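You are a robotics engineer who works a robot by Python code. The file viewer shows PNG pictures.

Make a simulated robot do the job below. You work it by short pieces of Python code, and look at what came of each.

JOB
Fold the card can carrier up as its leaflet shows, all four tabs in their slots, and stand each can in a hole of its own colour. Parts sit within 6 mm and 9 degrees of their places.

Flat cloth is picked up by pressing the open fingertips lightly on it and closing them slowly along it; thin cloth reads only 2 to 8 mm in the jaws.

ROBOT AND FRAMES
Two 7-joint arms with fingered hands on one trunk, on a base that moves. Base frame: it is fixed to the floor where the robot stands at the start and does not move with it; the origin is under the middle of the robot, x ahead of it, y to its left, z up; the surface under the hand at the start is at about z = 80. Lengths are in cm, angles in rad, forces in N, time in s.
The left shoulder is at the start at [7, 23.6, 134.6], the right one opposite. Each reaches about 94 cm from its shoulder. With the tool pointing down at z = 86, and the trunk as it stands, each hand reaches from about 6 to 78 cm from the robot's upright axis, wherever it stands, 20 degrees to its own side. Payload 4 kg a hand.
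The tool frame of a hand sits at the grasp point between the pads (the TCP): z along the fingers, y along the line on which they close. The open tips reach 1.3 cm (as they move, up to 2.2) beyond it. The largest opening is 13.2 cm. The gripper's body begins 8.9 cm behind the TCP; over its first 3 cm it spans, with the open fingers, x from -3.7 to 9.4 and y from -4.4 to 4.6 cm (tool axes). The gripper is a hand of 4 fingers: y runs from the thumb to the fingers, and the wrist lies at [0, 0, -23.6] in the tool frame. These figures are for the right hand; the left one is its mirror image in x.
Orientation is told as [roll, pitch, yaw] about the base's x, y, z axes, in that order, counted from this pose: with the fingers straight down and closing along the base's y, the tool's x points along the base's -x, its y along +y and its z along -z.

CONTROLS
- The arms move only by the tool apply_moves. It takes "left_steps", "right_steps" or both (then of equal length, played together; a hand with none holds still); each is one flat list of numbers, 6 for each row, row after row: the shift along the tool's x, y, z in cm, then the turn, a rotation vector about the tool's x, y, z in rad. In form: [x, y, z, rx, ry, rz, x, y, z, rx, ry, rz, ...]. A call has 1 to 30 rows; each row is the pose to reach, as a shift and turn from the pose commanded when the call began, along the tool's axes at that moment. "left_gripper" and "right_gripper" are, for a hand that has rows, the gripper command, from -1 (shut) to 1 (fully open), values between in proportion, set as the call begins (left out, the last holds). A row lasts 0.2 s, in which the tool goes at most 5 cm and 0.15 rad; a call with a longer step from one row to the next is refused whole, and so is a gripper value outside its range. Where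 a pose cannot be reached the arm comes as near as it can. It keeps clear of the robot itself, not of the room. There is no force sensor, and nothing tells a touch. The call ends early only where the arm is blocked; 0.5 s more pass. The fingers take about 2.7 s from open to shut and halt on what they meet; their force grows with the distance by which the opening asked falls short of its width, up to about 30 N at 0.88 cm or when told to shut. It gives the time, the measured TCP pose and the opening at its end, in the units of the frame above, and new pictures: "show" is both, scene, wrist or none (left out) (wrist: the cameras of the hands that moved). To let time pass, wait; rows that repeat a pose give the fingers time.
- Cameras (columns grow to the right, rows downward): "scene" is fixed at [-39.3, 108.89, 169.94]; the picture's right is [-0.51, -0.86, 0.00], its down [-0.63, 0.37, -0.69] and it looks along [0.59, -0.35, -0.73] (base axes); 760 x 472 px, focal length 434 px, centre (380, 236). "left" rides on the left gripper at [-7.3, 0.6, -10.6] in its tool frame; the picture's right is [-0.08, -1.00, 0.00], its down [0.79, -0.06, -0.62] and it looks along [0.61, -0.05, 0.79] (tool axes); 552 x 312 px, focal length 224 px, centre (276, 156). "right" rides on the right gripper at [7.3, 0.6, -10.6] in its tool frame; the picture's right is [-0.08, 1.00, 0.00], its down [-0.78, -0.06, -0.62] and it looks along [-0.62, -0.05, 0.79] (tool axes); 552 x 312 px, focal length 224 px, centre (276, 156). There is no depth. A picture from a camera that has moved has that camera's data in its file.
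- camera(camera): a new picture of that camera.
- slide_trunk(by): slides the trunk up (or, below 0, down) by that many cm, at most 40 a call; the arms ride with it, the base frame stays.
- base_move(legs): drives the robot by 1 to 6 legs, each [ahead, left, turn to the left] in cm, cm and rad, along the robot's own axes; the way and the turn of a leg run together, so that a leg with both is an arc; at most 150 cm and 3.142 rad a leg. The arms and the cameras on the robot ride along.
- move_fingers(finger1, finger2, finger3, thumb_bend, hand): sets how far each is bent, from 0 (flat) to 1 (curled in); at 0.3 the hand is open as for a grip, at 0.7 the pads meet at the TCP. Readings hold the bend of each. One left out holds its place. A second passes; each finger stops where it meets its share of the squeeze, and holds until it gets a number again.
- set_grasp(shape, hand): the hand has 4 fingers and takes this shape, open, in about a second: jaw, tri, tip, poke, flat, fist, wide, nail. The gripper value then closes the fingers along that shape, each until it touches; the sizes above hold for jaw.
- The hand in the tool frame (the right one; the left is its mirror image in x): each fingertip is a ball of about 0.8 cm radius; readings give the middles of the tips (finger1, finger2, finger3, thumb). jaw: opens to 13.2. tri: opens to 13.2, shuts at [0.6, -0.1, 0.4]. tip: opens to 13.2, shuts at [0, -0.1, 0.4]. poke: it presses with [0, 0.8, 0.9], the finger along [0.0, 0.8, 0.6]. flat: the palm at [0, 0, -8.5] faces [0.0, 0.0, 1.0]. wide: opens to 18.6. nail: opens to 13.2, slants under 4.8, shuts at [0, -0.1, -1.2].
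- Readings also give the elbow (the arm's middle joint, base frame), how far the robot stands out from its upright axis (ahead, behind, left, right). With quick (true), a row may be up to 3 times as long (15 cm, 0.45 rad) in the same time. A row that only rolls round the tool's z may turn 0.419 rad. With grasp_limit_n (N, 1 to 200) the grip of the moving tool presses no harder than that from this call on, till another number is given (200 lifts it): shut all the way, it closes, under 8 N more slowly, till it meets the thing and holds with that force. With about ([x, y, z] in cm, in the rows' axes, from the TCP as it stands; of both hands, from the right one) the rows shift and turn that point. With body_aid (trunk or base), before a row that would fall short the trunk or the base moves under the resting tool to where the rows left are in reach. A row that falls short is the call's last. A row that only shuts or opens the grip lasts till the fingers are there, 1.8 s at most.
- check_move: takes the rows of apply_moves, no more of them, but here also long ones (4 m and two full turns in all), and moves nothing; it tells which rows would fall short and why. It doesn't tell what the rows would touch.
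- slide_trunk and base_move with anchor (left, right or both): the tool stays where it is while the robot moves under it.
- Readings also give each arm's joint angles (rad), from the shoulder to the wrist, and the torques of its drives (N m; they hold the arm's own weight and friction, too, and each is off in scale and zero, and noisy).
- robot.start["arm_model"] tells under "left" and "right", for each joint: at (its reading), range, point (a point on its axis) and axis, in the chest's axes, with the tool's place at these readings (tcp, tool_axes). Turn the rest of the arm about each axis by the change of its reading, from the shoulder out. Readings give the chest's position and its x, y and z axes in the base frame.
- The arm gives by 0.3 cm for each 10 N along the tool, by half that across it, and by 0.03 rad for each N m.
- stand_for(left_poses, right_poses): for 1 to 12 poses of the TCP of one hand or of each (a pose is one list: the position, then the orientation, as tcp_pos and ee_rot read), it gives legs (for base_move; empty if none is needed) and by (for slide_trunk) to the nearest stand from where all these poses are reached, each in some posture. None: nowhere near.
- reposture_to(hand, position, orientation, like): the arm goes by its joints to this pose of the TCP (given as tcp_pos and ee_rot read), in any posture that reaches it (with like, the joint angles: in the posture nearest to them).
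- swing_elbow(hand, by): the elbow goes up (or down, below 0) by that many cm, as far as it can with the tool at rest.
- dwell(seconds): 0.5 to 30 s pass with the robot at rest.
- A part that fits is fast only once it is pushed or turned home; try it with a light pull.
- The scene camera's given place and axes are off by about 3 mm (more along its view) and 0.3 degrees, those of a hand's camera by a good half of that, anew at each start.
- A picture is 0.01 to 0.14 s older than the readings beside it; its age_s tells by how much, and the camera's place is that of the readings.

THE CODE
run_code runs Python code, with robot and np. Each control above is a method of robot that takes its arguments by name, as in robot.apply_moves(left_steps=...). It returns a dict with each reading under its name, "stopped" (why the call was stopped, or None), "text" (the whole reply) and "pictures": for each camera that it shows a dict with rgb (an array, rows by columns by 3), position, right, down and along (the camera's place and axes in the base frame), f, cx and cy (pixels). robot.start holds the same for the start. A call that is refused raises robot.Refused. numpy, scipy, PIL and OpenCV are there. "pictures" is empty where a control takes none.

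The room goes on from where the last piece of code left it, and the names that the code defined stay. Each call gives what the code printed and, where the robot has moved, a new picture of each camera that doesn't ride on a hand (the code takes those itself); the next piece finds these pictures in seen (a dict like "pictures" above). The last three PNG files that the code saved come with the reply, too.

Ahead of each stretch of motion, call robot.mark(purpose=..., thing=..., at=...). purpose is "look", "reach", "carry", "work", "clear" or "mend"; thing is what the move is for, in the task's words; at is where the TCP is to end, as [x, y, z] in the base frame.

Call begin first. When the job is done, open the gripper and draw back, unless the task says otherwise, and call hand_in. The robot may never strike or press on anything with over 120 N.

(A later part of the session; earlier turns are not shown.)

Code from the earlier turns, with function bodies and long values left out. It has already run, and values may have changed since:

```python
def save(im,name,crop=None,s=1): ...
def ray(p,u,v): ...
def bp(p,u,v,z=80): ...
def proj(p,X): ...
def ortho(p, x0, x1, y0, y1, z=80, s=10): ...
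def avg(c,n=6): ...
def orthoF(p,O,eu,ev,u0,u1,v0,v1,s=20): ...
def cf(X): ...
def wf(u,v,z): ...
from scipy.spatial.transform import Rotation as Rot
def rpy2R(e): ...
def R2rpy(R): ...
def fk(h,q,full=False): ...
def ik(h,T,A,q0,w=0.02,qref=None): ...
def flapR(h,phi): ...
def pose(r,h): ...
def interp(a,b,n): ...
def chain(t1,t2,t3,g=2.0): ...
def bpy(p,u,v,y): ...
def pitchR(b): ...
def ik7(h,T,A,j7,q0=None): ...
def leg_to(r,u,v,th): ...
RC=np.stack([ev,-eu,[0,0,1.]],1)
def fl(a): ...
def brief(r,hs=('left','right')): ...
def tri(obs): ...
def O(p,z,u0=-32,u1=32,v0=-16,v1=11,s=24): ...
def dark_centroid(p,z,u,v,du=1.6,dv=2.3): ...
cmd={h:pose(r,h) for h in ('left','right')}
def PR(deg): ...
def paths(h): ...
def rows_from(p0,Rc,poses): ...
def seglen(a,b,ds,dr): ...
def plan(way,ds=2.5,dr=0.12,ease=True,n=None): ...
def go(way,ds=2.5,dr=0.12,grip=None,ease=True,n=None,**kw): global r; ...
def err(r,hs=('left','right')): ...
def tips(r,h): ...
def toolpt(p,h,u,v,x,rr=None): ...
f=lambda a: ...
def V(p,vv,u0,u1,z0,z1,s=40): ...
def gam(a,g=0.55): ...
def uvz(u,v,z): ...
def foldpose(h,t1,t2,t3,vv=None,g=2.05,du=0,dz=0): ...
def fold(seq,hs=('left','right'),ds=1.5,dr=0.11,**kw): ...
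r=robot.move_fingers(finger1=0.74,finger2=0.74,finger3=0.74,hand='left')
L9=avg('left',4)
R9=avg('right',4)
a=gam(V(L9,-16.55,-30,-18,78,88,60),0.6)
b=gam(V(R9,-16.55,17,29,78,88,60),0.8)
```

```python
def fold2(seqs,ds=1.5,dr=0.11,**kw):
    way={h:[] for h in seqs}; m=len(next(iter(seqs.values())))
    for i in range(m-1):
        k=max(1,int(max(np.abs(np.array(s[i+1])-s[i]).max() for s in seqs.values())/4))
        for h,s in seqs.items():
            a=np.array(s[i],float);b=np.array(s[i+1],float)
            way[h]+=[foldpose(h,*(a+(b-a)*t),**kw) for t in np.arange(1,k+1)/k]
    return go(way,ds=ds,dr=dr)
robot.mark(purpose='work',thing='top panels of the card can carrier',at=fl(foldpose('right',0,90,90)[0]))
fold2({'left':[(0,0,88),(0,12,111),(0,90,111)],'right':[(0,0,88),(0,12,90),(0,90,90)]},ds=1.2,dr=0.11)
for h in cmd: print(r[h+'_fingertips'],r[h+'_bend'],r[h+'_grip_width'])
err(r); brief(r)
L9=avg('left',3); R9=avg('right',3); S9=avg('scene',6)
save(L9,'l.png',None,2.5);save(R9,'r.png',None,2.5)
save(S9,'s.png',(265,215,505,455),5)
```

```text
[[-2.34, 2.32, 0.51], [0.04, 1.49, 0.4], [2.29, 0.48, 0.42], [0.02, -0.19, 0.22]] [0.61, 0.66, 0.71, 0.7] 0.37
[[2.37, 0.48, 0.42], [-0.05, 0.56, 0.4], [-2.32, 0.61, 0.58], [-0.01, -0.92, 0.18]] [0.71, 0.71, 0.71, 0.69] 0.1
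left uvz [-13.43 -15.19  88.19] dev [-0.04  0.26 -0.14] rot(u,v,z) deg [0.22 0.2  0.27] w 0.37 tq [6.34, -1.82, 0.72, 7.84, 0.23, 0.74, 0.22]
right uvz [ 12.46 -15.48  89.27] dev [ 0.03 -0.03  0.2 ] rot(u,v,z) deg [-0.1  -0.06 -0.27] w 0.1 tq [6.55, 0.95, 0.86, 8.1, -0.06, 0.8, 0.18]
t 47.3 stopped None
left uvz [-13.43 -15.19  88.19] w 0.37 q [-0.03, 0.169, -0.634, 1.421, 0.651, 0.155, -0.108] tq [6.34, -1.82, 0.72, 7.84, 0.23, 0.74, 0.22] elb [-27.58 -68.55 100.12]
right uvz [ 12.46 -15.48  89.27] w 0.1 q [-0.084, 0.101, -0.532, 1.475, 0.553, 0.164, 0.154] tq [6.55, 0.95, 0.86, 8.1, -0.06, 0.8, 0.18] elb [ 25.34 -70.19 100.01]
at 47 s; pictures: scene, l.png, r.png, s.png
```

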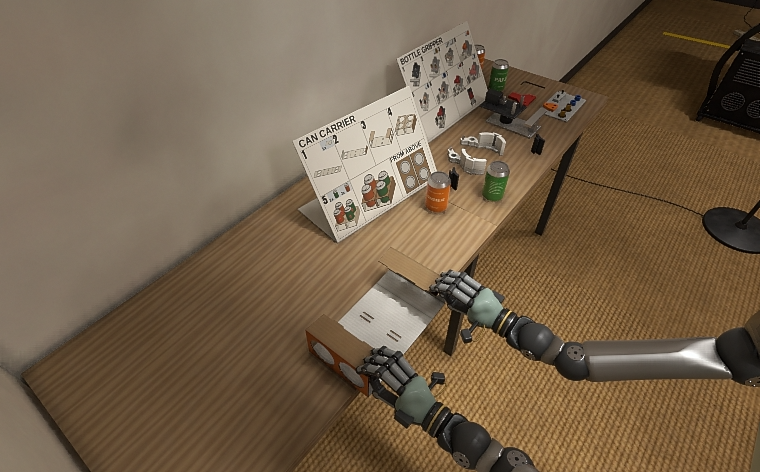

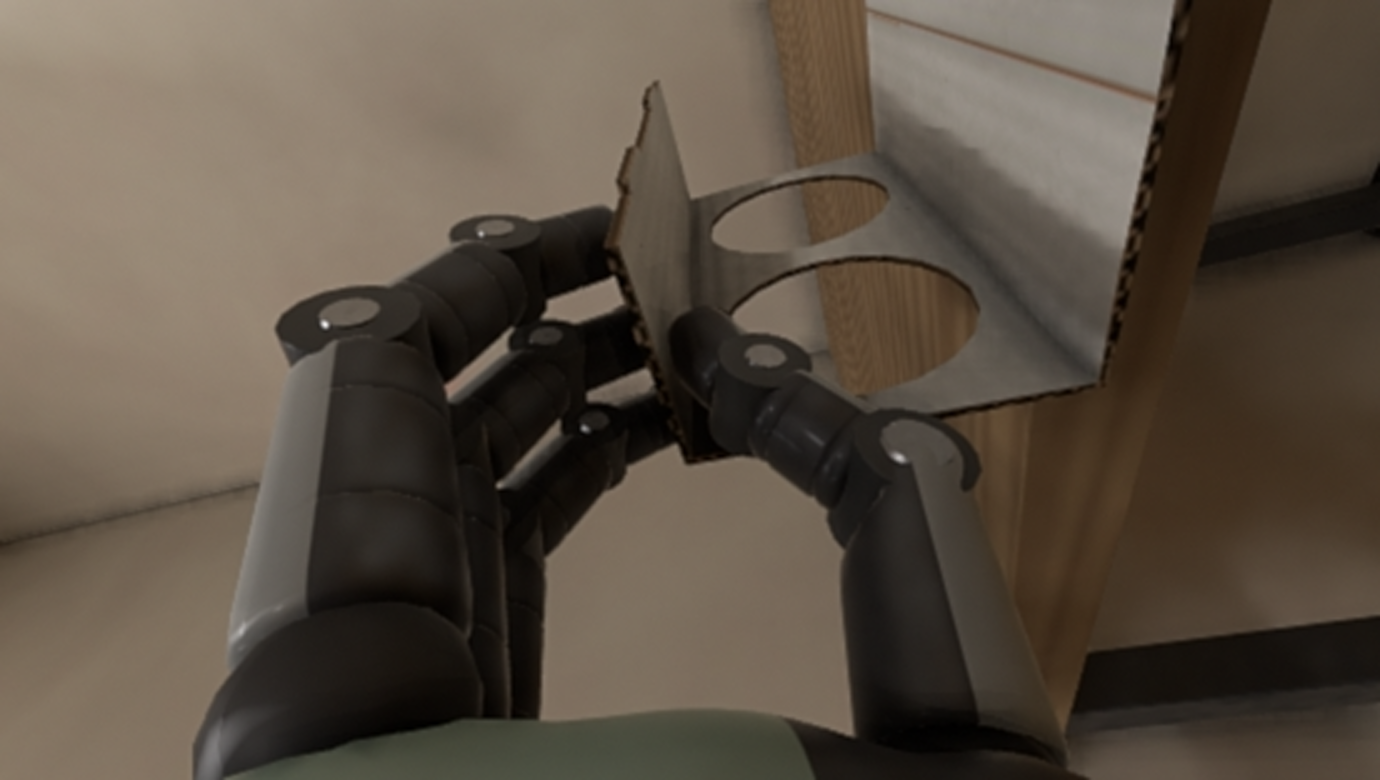

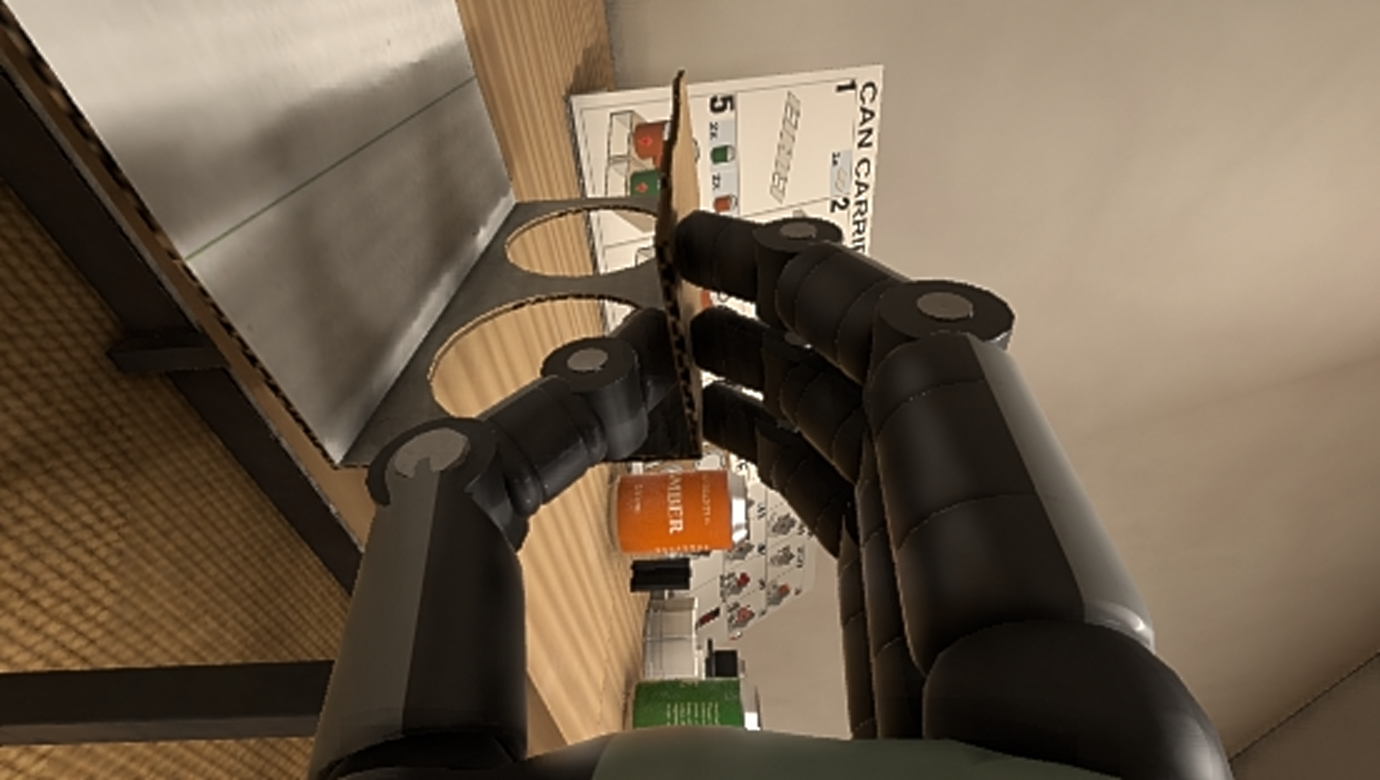

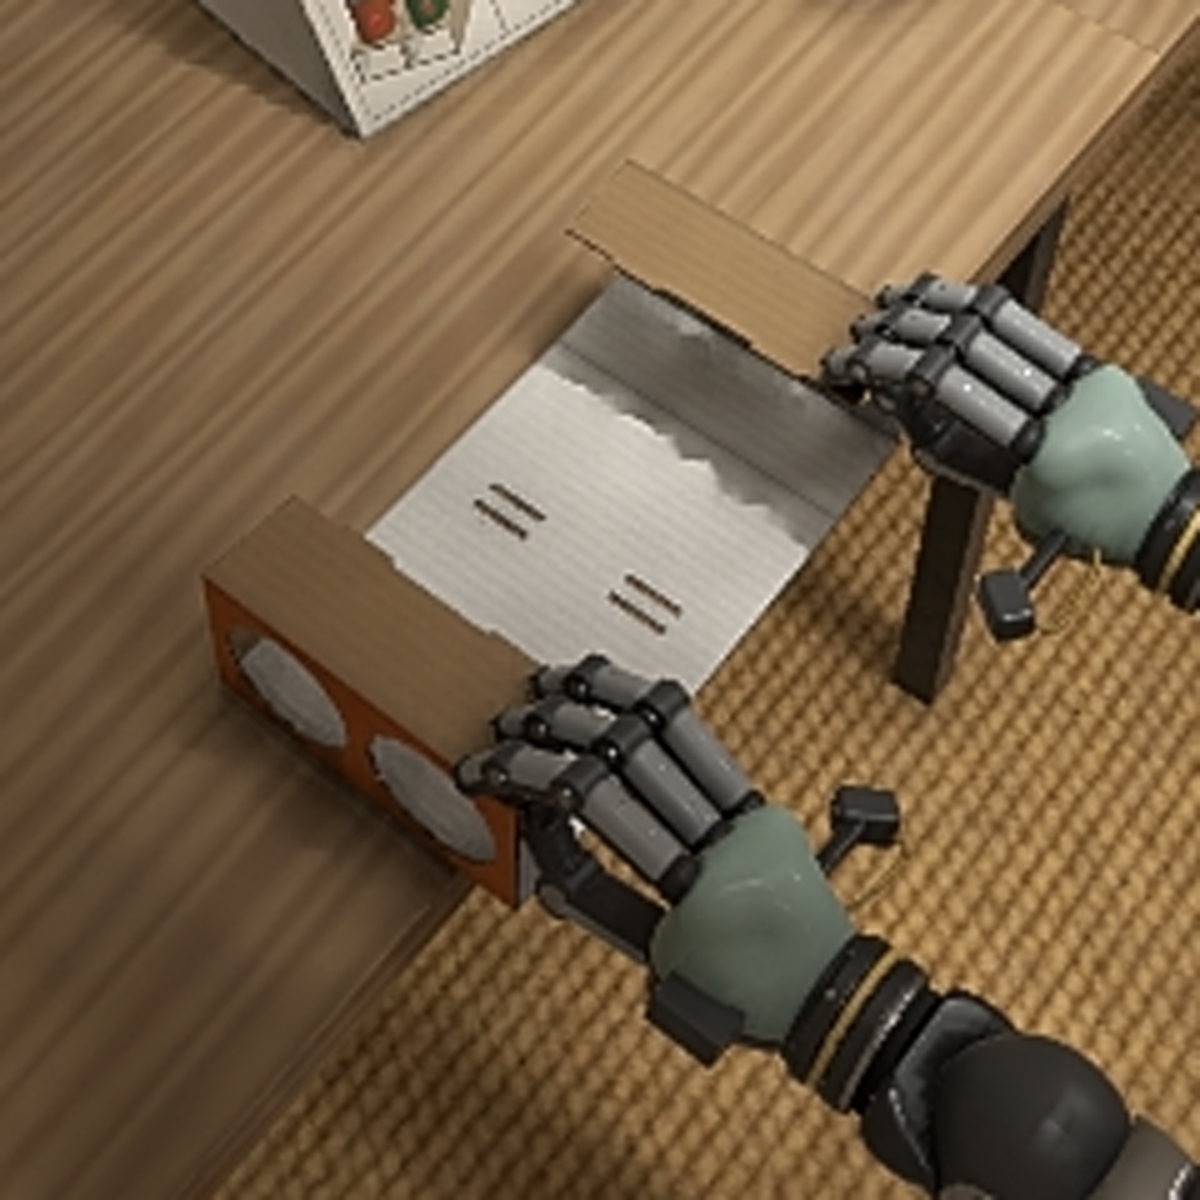

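```python
robot.mark(purpose='clear',thing='left end flap',at=fl(foldpose('left',0,53,93,vv=-19.5)[0]))
fold2({'left':[(0,90,111),(0,53,93)]},ds=1.5,dr=0.13)
go({'left':[cmd['left']]},n=1,grip={'left':-0.45})
print(r['left_fingertips'],r['left_grip_width'])
go({'left':[foldpose('left',0,53,93,vv=-19.5)]},ds=1.5,grip={'left':-0.3})
err(r); print(r['left_fingertips'],r['right_fingertips'])
L9=avg('left',3); R9=avg('right',3); S9=avg('scene',6)
a=gam(V(L9,-16.6,-26,-6,77,95,40),0.6); b=gam(V(R9,-16.6,3,23,77,95,40),0.7)
save(np.hstack([a,b]),'o.png')
save(O(S9,80.2,-30,30,-25,5,22),'o2.png')
```

```text
[[-2.29, 3.72, 0.59], [0.08, 2.96, 0.45], [2.28, 2.73, 0.49], [0.07, -2.69, 0.32]] 4.0
left uvz [-19.1  -19.36  88.24] dev [-0.09  0.14 -0.18] rot(u,v,z) deg [ 0.06 -0.15  0.22] w 4.56 tq [4.83, -1.02, 0.47, 8.32, 0.49, 1.15, 0.2]
right uvz [ 12.46 -15.5   89.27] dev [ 0.03 -0.05  0.2 ] rot(u,v,z) deg [-0.1   0.06 -0.27] w 0.11 tq [7.53, 0.29, 1.1, 8.41, 0.25, 0.93, 0.1]
[[-2.32, 3.15, 0.44], [0.01, 3.07, 0.5], [2.35, 3.1, 0.46], [0.02, -3.16, 0.38]] [[2.32, 0.52, 0.39], [-0.05, 0.56, 0.4], [-2.32, 0.61, 0.58], [-0.01, -0.92, 0.18]]
at 53 s; pictures: scene, o.png, o2.png
```

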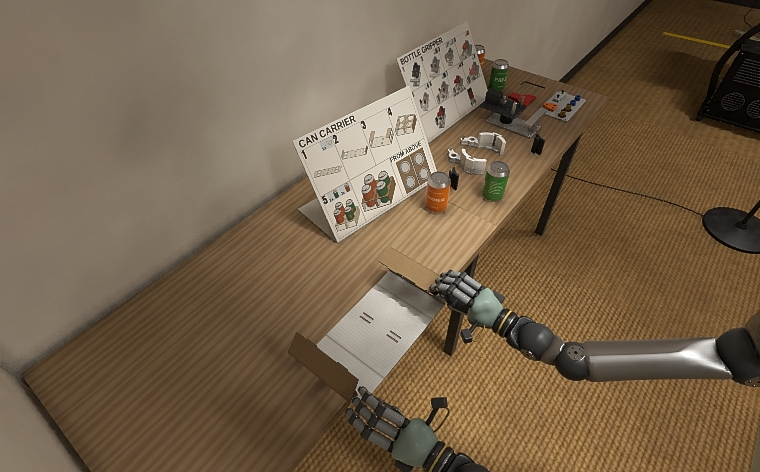

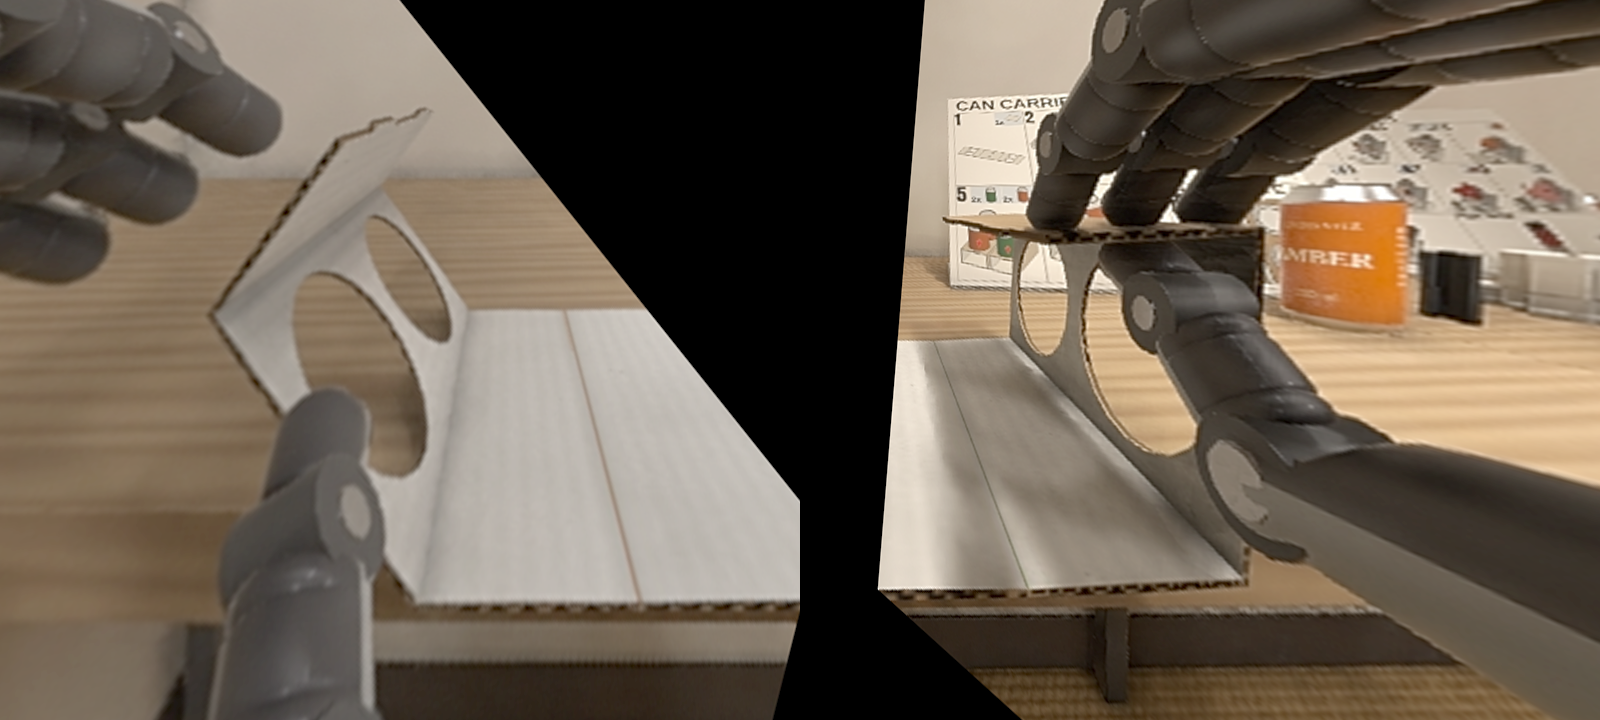

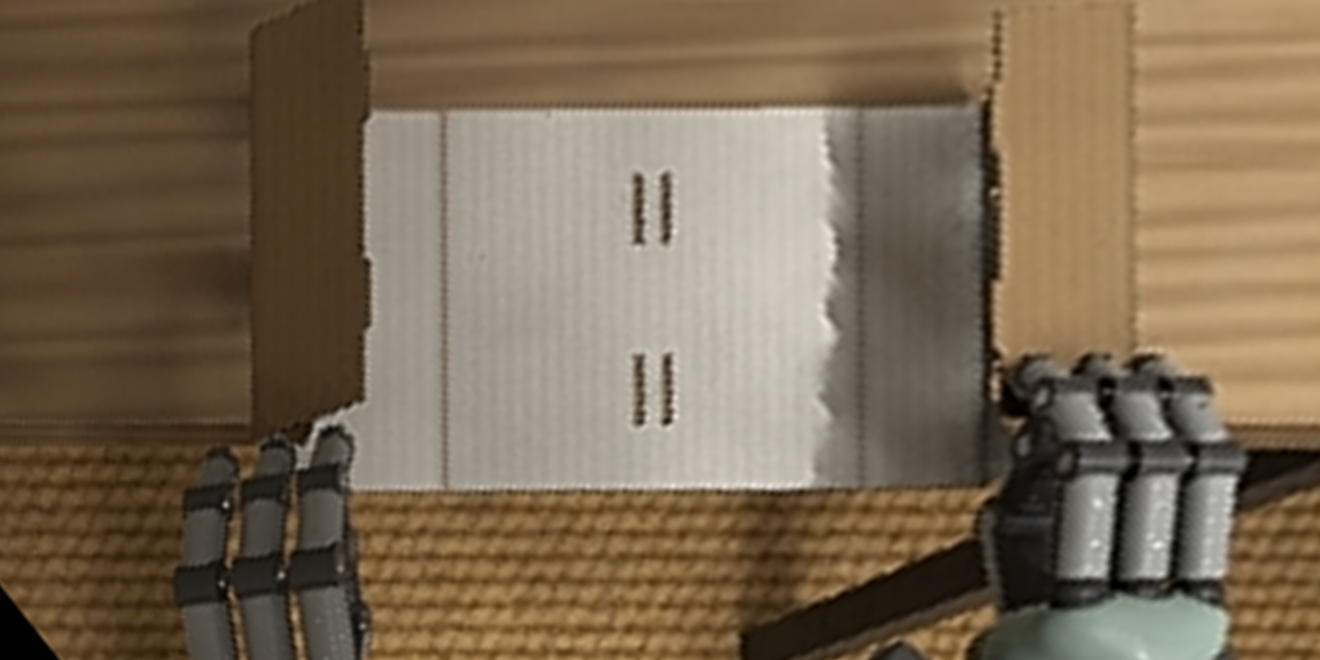

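```python
U0=-0.68
def HR(h,phi,pitch=0,yaw=0):
    return RC@Rot.from_euler('z',np.radians(yaw)).as_matrix()@Rot.from_euler('y',np.radians(pitch)).as_matrix()@flapR(h,np.radians(phi))
way=[(wf(-17,-20.5,90),HR('left',105,5)),(wf(-13,-20,92),HR('left',60,15)),(wf(-8.5,-16,92),HR('left',20,32)),(wf(-6.7,-10,89.5),HR('left',0,48)),(wf(-6.7,-5.5,85.5),HR('left',0,55)),(wf(-6.7,-5.0,83.8),HR('left',0,55))]
print(robot.check_move(left_steps=rows_from(*cmd['left'],way))['text'])
pl=plan({'left':way},2.2,0.14)['left']
for p,R in pl: print(cf(p),'cam',cf(p+R@[-8.3,0.6,-10.6]),'f1',cf(p+R@[-2.3,3.1,0.5]),'th',cf(p+R@[0,-3.2,0.4]))
```

```text
left hand would fall short: row 5, 6 (row 5: the arm would meet the robot's body; short by 3.8 cm and 0.105 rad; another posture of the arm reaches the last pose; with body_aid the robot looks for a place from which the rows are in reach)
left fingertips at the last pose, as now bent (base frame): [[6.4, 89.5, 81.5], [7.3, 87.4, 81.6], [8.1, 85.3, 81.6], [12.1, 89.2, 85.3]]
[-18.82 -19.59  88.57] cam [-12.61 -30.13  94.21] f1 [-18.91 -19.06  92.42] th [-16.86 -19.21  86.04]
[-18.45 -19.78  88.86] cam [-12.99 -30.19  95.45] f1 [-19.05 -19.19  92.66] th [-16.17 -19.42  86.61]
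[-18.07 -19.97  89.16] cam [-13.49 -30.24  96.58] f1 [-19.18 -19.32  92.83] th [-15.52 -19.62  87.22]
[-17.7  -20.15  89.45] cam [-14.09 -30.28  97.58] f1 [-19.28 -19.46  92.94] th [-14.91 -19.82  87.87]
[-17.32 -20.34  89.74] cam [-14.78 -30.32  98.44] f1 [-19.36 -19.61  92.98] th [-14.35 -20.01  88.54]
[-16.91 -20.49  90.04] cam [-15.47 -30.3   99.17] f1 [-19.36 -19.72  92.97] th [-13.81 -20.16  89.24]
[-16.24 -20.41  90.38] cam [-15.79 -29.94  99.9 ] f1 [-19.07 -19.62  92.94] th [-13.07 -20.02  89.97]
[-15.57 -20.32  90.71] cam [-16.15 -29.59 100.48] f1 [-18.72 -19.54  92.87] th [-12.38 -19.87  90.7 ]
[-14.91 -20.24  91.05] cam [-16.55 -29.26 100.93] f1 [-18.32 -19.48  92.75] th [-11.75 -19.71  91.43]
[-14.24 -20.15  91.38] cam [-16.96 -28.95 101.22] f1 [-17.86 -19.44  92.61] th [-11.17 -19.54  92.16]
[-13.57 -20.07  91.72] cam [-17.35 -28.67 101.38] f1 [-17.34 -19.41  92.45] th [-10.64 -19.36  92.86]
[-12.88 -19.89  92.  ] cam [-17.65 -28.32 101.38] f1 [-16.73 -19.32  92.23] th [-10.14 -19.06  93.48]
[-12.08 -19.18  92.  ] cam [-17.5  -27.39 101.22] f1 [-15.95 -18.81  91.76] th [ -9.57 -18.14  93.73]
[-11.28 -18.47  92.  ] cam [-17.34 -26.5  100.97] f1 [-15.11 -18.31  91.31] th [ -9.04 -17.22  93.95]
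[-10.48 -17.76  92.  ] cam [-17.15 -25.66 100.65] f1 [-14.21 -17.83  90.88] th [ -8.54 -16.3   94.12]
[ -9.69 -17.05  92.  ] cam [-16.92 -24.87 100.25] f1 [-13.25 -17.37  90.47] th [ -8.07 -15.39  94.24]
[ -8.89 -16.34  92.  ] cam [-16.65 -24.13  99.79] f1 [-12.23 -16.92  90.1 ] th [ -7.62 -14.5   94.32]
[ -8.22 -15.07  91.61] cam [-16.27 -22.81  99.16] f1 [-11.33 -15.97  89.45] th [ -7.29 -13.    93.91]
[ -7.68 -13.26  90.86] cam [-15.81 -20.92  98.39] f1 [-10.53 -14.56  88.54] th [ -7.08 -10.96  93.03]
[ -7.14 -11.46  90.11] cam [-15.36 -19.05  97.61] f1 [ -9.69 -13.13  87.7 ] th [-6.87 -8.95 92.12]
[-6.7  -9.7  89.23] cam [-15.   -17.17  96.77] f1 [ -9.   -11.68  86.8 ] th [-6.7  -7.03 91.05]
[-6.7  -8.12 87.83] cam [-15.   -15.27  95.68] f1 [ -9.   -10.21  85.49] th [-6.7  -5.38 89.53]
[-6.7  -6.54 86.43] cam [-15.   -13.35  94.58] f1 [-9.   -8.73 84.17] th [-6.7  -3.73 88.01]
[-6.7  -5.3  84.81] cam [-15.   -11.87  93.15] f1 [-9.   -7.55 82.62] th [-6.7  -2.45 86.32]
[-6.7 -5.  83.8] cam [-15.   -11.57  92.14] f1 [-9.   -7.25 81.61] th [-6.7  -2.15 85.31]
at 53 s; pictures: scene
```

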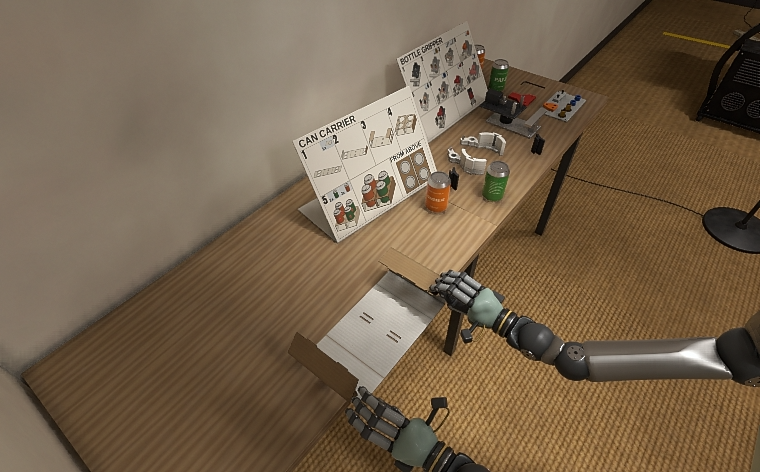

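```python
Rh=HR('left',85,50)
tip=wf(-7.6,-6.5,81.08); Ph=tip-Rh@np.array([2.3,0.95,0.5]); print(cf(Ph))
way=[(wf(-15.5,-20.3,89.5),HR('left',125,10)),(wf(-10.5,-18.5,89.5),HR('left',103,24)),(wf(-7.2,-13,88),HR('left',90,38)),(Ph+uvz(0,-1.2,2.2),HR('left',85,48)),(Ph+uvz(0,0,-0.3),Rh)]
pl=plan({'left':way},2.2,0.13)['left']
print(robot.check_move(left_steps=rows_from(*cmd['left'],pl))['text'])
for p,R in pl: print(cf(p),'cam',cf(p+R@[-8.3,0.6,-10.6]),'f1',cf(p+R@[-2.3,2,0.5]),'kn',cf(p+R@[0,4.5,-4.3]),'f3',cf(p+R@[2.3,1,0.5]),'k3',cf(p+R@[2.3,2.6,-1.1]))
```

```text
[-6.85 -5.   82.99]
every row is in reach
left fingertips at the last pose, as now bent (base frame): [[9.9, 92.2, 83.6], [8.4, 91.3, 82.1], [6.8, 90.5, 80.7], [10.9, 85.6, 82.6]]
[-18.48 -19.62  88.59] cam [-12.18 -30.05  94.36] f1 [-17.86 -19.04  91.55] kn [-21.18 -23.84  92.28] f3 [-20.92 -19.15  87.98] k3 [-21.88 -20.72  89.3 ]
[-17.41 -19.86  88.91] cam [-11.73 -29.9   95.89] f1 [-17.13 -19.12  91.9 ] kn [-20.48 -23.92  92.51] f3 [-19.77 -19.45  88.02] k3 [-20.86 -20.96  89.3 ]
[-16.34 -20.11  89.24] cam [-11.4  -29.69  97.32] f1 [-16.4  -19.21  92.2 ] kn [-19.76 -24.01  92.68] f3 [-18.59 -19.77  88.07] k3 [-19.81 -21.23  89.3 ]
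[-15.22 -20.2   89.5 ] cam [-11.08 -29.25  98.59] f1 [-15.6  -19.14  92.38] kn [-18.95 -23.96  92.76] f3 [-17.33 -19.97  88.08] k3 [-18.65 -21.37  89.25]
[-13.86 -19.71  89.5 ] cam [-10.41 -28.02  99.54] f1 [-14.56 -18.49  92.25] kn [-17.8  -23.38  92.62] f3 [-15.82 -19.64  87.86] k3 [-17.22 -21.02  88.99]
[-12.51 -19.22  89.5 ] cam [ -9.86 -26.75 100.36] f1 [-13.51 -17.85  92.08] kn [-16.63 -22.82  92.46] f3 [-14.29 -19.32  87.68] k3 [-15.76 -20.67  88.75]
[-11.15 -18.73  89.5 ] cam [ -9.4  -25.46 101.05] f1 [-12.45 -17.24  91.87] kn [-15.46 -22.27  92.27] f3 [-12.74 -19.01  87.52] k3 [-14.27 -20.34  88.53]
[ -9.96 -17.59  89.25] cam [ -8.94 -23.43 101.36] f1 [-11.49 -15.98  91.4 ] kn [-14.36 -21.09  91.93] f3 [-11.37 -18.07  87.18] k3 [-12.94 -19.37  88.16]
[ -8.91 -15.85  88.78] cam [ -8.46 -20.71 101.34] f1 [-10.63 -14.15  90.69] kn [-13.35 -19.3   91.45] f3 [-10.18 -16.54  86.66] k3 [-11.76 -17.83  87.65]
[ -7.87 -14.11  88.3 ] cam [ -8.04 -17.98 101.21] f1 [ -9.76 -12.33  89.97] kn [-12.34 -17.52  90.96] f3 [ -8.97 -15.    86.18] k3 [-10.56 -16.28  87.16]
[ -7.16 -12.3   87.71] cam [ -7.83 -15.32 100.83] f1 [ -9.19 -10.48  89.17] kn [-11.66 -15.67  90.39] f3 [ -8.14 -13.37  85.6 ] k3 [ -9.74 -14.62  86.6 ]
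[ -7.07 -10.38  86.92] cam [ -7.93 -12.75 100.15] f1 [-9.14 -8.52 88.25] kn [-11.56 -13.69  89.68] f3 [ -7.99 -11.56  84.85] k3 [ -9.59 -12.79  85.88]
[-6.97 -8.45 86.12] cam [ -8.03 -10.19  99.44] f1 [-9.1  -6.57 87.32] kn [-11.45 -11.7   88.96] f3 [-7.83 -9.76 84.1 ] k3 [ -9.43 -10.96  85.16]
[-6.87 -6.53 85.32] cam [-8.15 -7.63 98.69] f1 [-9.05 -4.62 86.39] kn [-11.35  -9.71  88.24] f3 [-7.68 -7.94 83.35] k3 [-9.27 -9.12 84.44]
[-6.85 -5.45 83.63] cam [-8.18 -6.15 97.02] f1 [-9.05 -3.52 84.63] kn [-11.34  -8.56  86.63] f3 [-7.65 -6.93 81.7 ] k3 [-9.24 -8.08 82.82]
[-6.85 -5.   82.69] cam [-8.18 -5.52 96.09] f1 [-9.05 -3.06 83.67] kn [-11.34  -8.07  85.73] f3 [-7.65 -6.5  80.78] k3 [-9.24 -7.64 81.91]
at 53 s; pictures: scene
```

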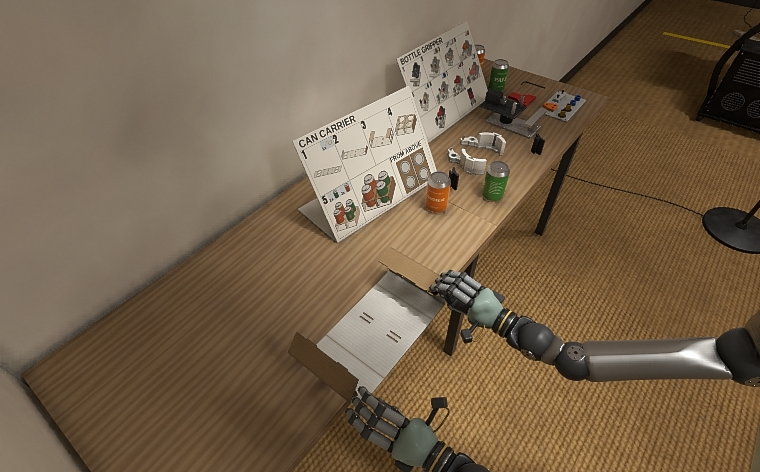

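```python
robot.mark(purpose='reach',thing='base of the card can carrier',at=fl(Ph))
way[-1]=(Ph+uvz(0,0,-0.25),Rh)
go({'left':way},ds=2.2,dr=0.13,grip={'left':-0.95})
err(r); print(tips(r,'left'))
L10=avg('left',4)
save(L10,'l.png',None,2.5)
save(O(L10,80.28,-14,14,-19,3,45),'o.png')
```

```text
left uvz [-6.87 -4.92 83.1 ] dev [-0.01  0.08  0.36] rot(u,v,z) deg [ 0.35 -0.   -0.05] w 0.3 tq [12.11, -6.05, -0.87, 6.35, -0.28, 0.0, 0.16]
right uvz [ 12.49 -15.54  89.29] dev [ 0.06 -0.09  0.22] rot(u,v,z) deg [-0.1   0.06 -0.27] w 0.15 tq [8.11, 0.12, 1.09, 8.04, 0.2, 1.05, 0.1]
[[-8.06 -2.9  84.17]
 [-7.91 -4.66 82.69]
 [-7.43 -6.51 81.2 ]
 [-5.8  -4.53 82.89]]
at 57 s; pictures: scene, l.png, o.png
```

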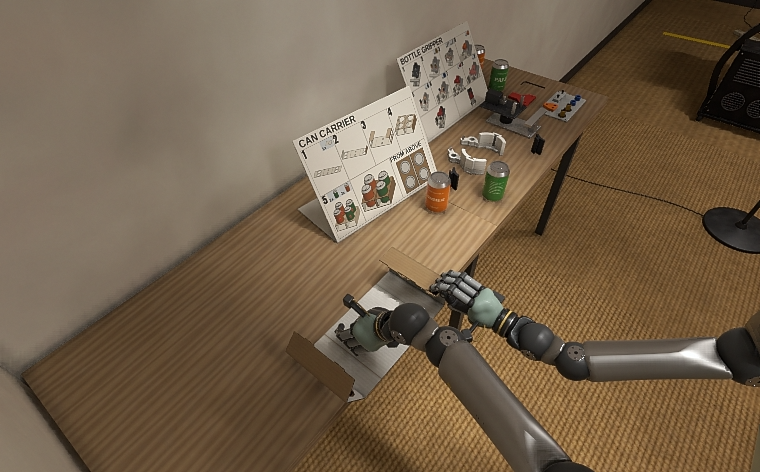

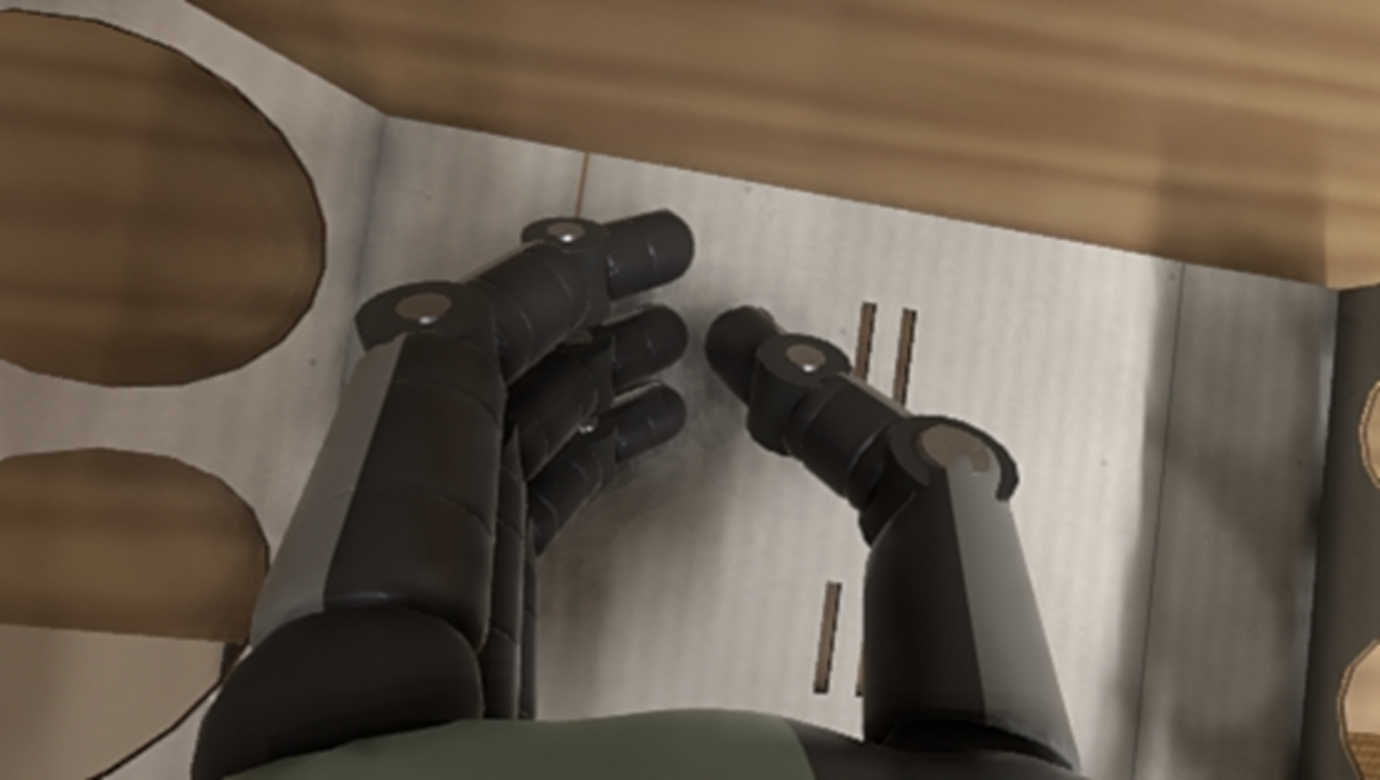

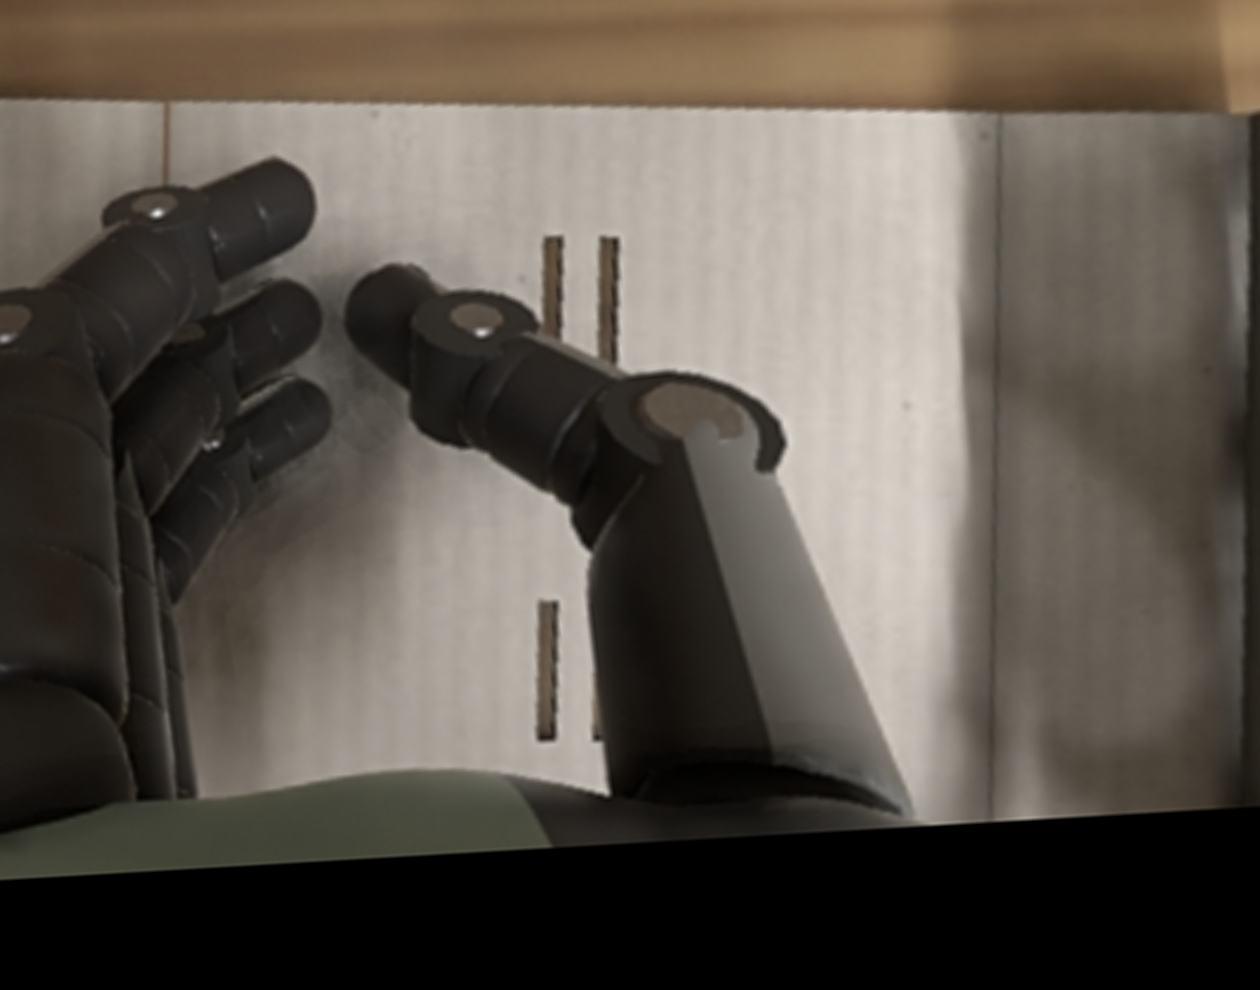

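```python
U0=-1.25
robot.mark(purpose='work',thing='right wall and tabs of the card can carrier',at=fl(foldpose('right',90,90,90)[0]))
fold2({'right':[(0,86.5,93.5),(20,90,90),(82,90,90)]},ds=1.2,dr=0.1)
err(r); print(r['right_fingertips'])
L11=avg('left',4); R11=avg('right',4); S11=avg('scene',4)
save(L11,'l.png',None,2.5); save(R11,'r.png',None,2.5)
save(O(L11,80.28,-14,14,-19,3,45),'o.png')
```

```text
left uvz [-6.84 -4.74 83.04] dev [0.01 0.26 0.3 ] rot(u,v,z) deg [ 0.3  -0.1  -0.07] w 0.3 tq [11.13, -4.41, -0.65, 5.38, 0.15, 0.04, 0.1]
right uvz [ -0.11 -15.46  84.85] dev [ 0.09 -0.01  0.05] rot(u,v,z) deg [-0.13  0.3   0.03] w 0.15 tq [9.0, -5.78, 0.76, 6.84, 0.72, 1.15, 0.15]
[[2.32, 0.59, 0.49], [-0.05, 0.56, 0.4], [-2.23, 0.38, 0.5], [-0.01, -0.92, 0.18]]
at 61 s; pictures: scene, l.png, r.png, o.png
```

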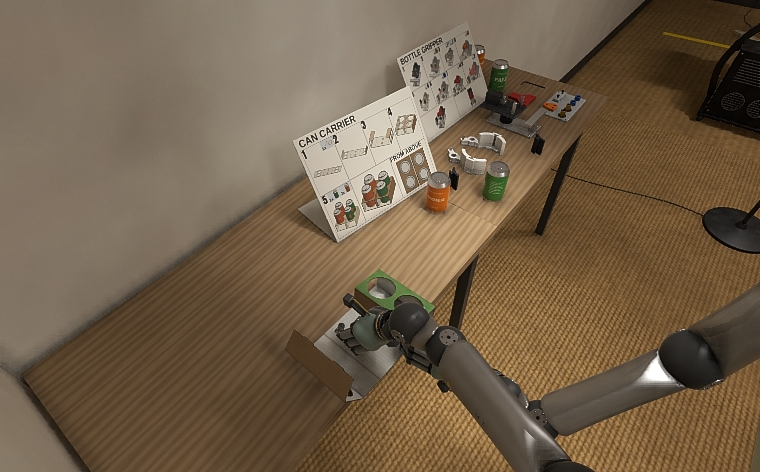

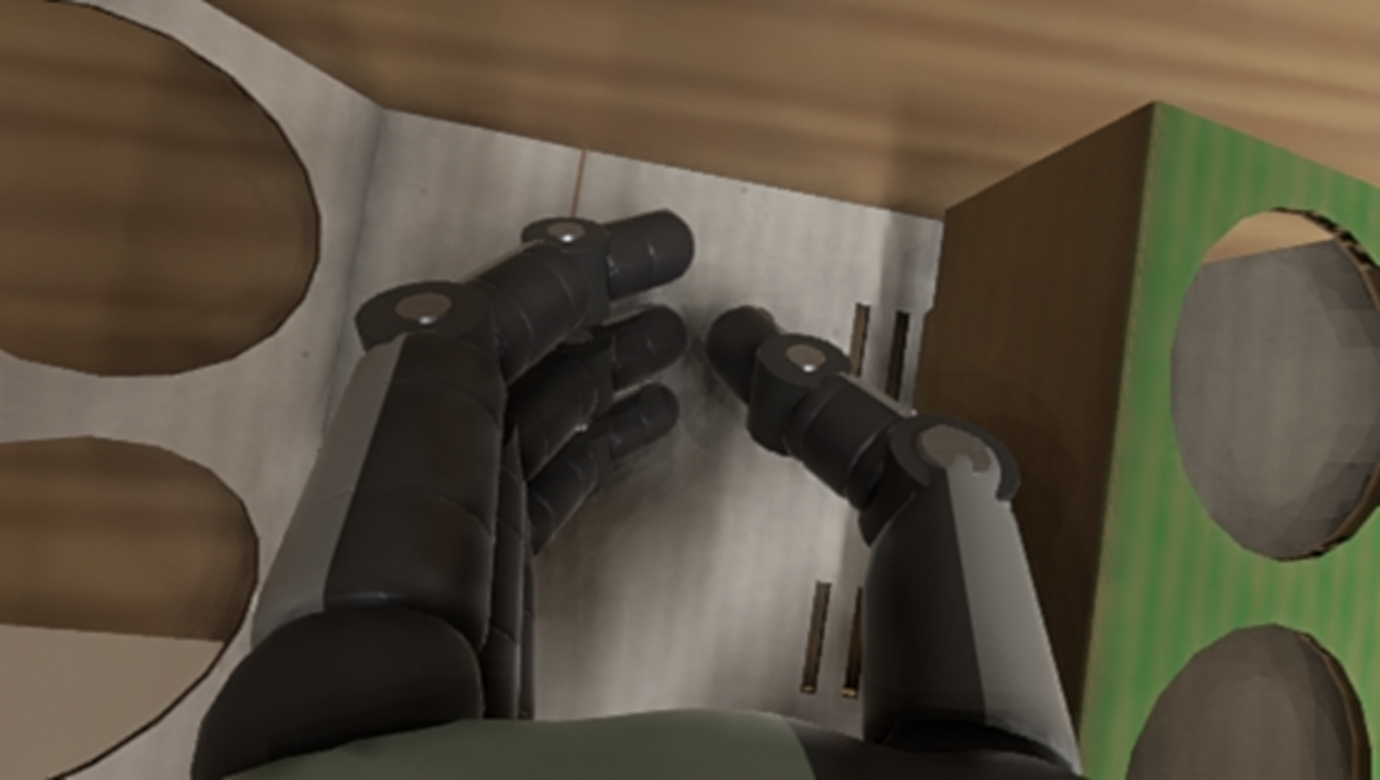

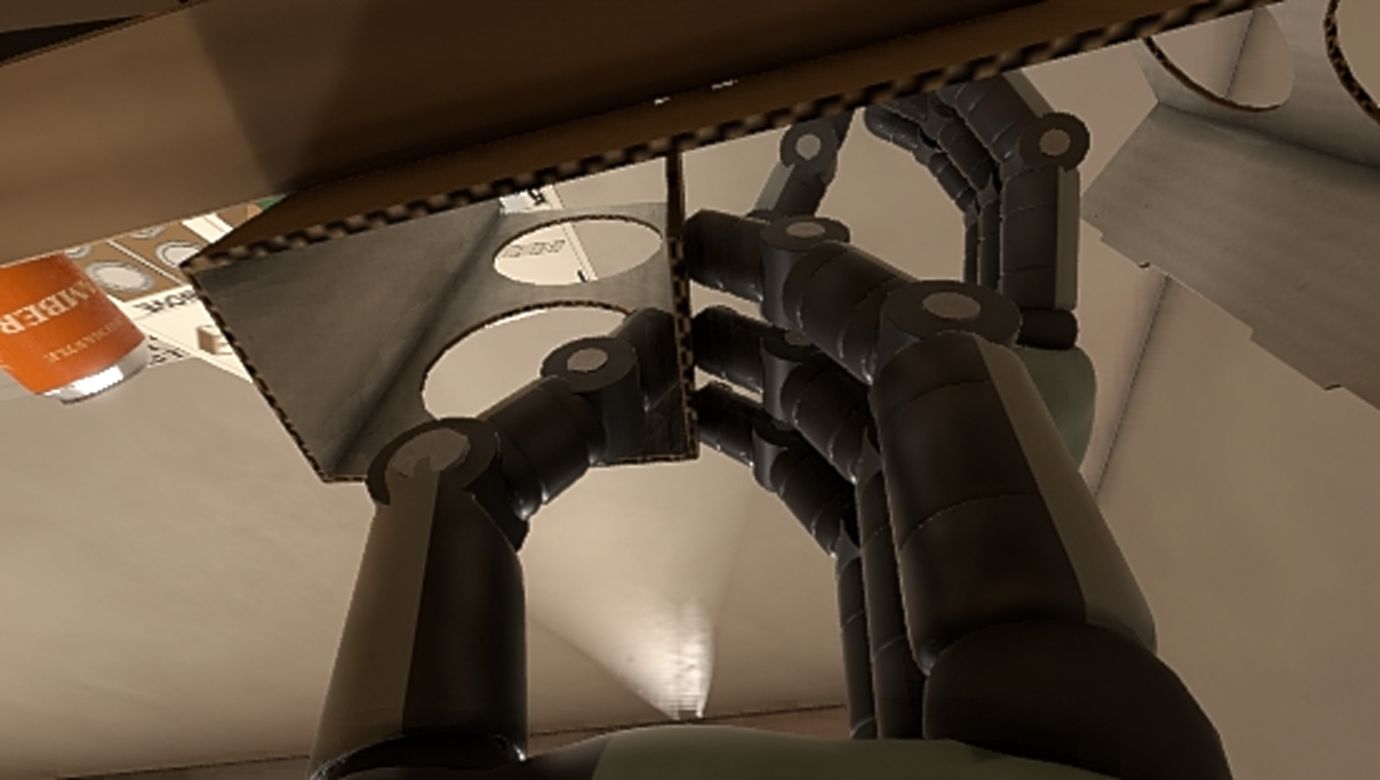

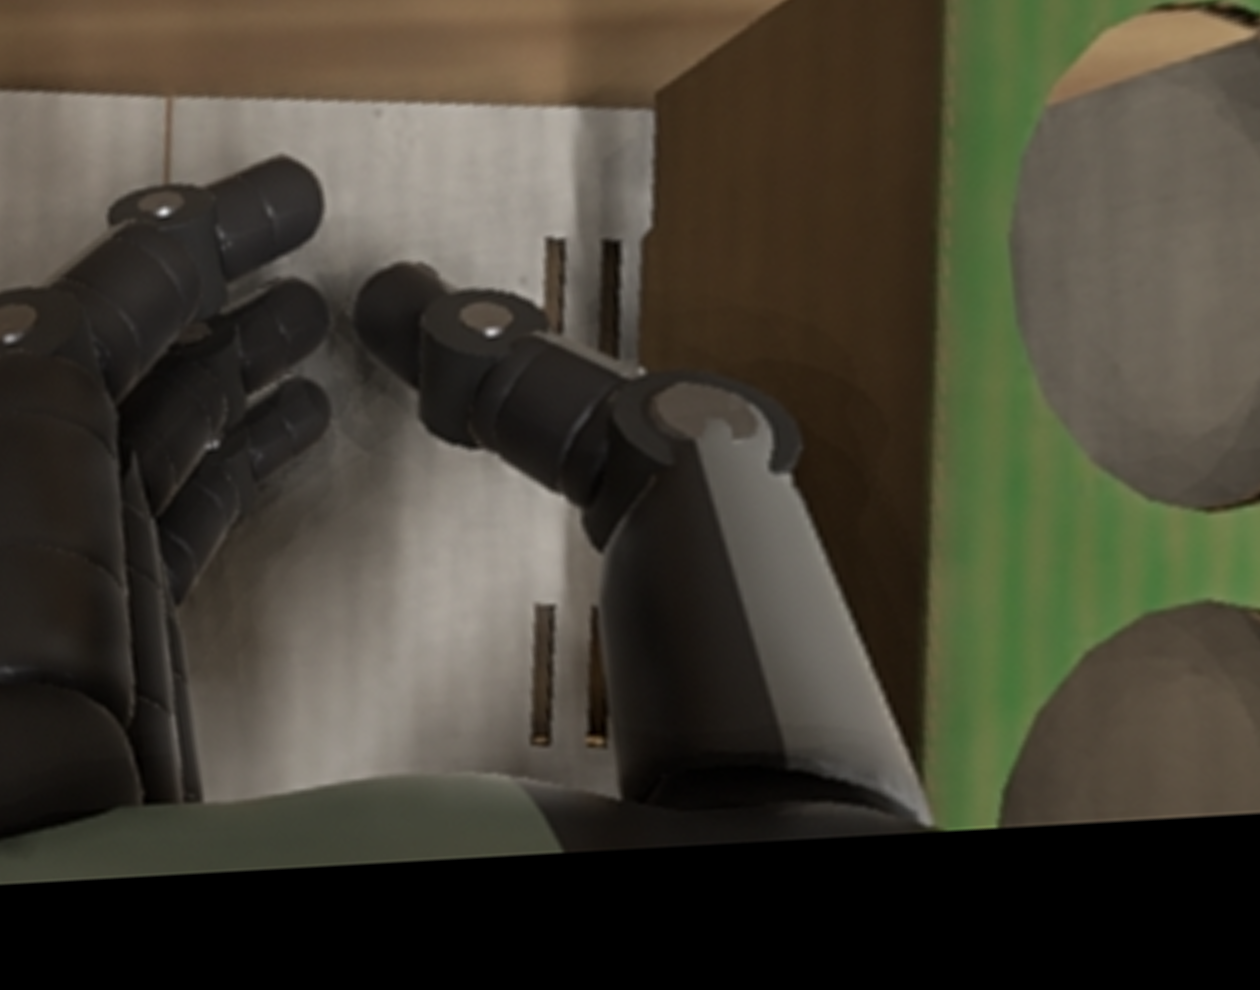

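```python
b=gam(V(R11,-16.7,-5,11,78.5,88.5,90),0.55)
save(b,'o.png')
save(gam(O(L11,80.28,-3,3,-7,2,120),0.7),'o2.png')
print(cf(L11['position']),cf(R11['position']))
```

```text
[-8.04 -6.19 96.  ] [ -1.78 -26.08  77.79]
at 61 s; pictures: o.png, o2.png
```

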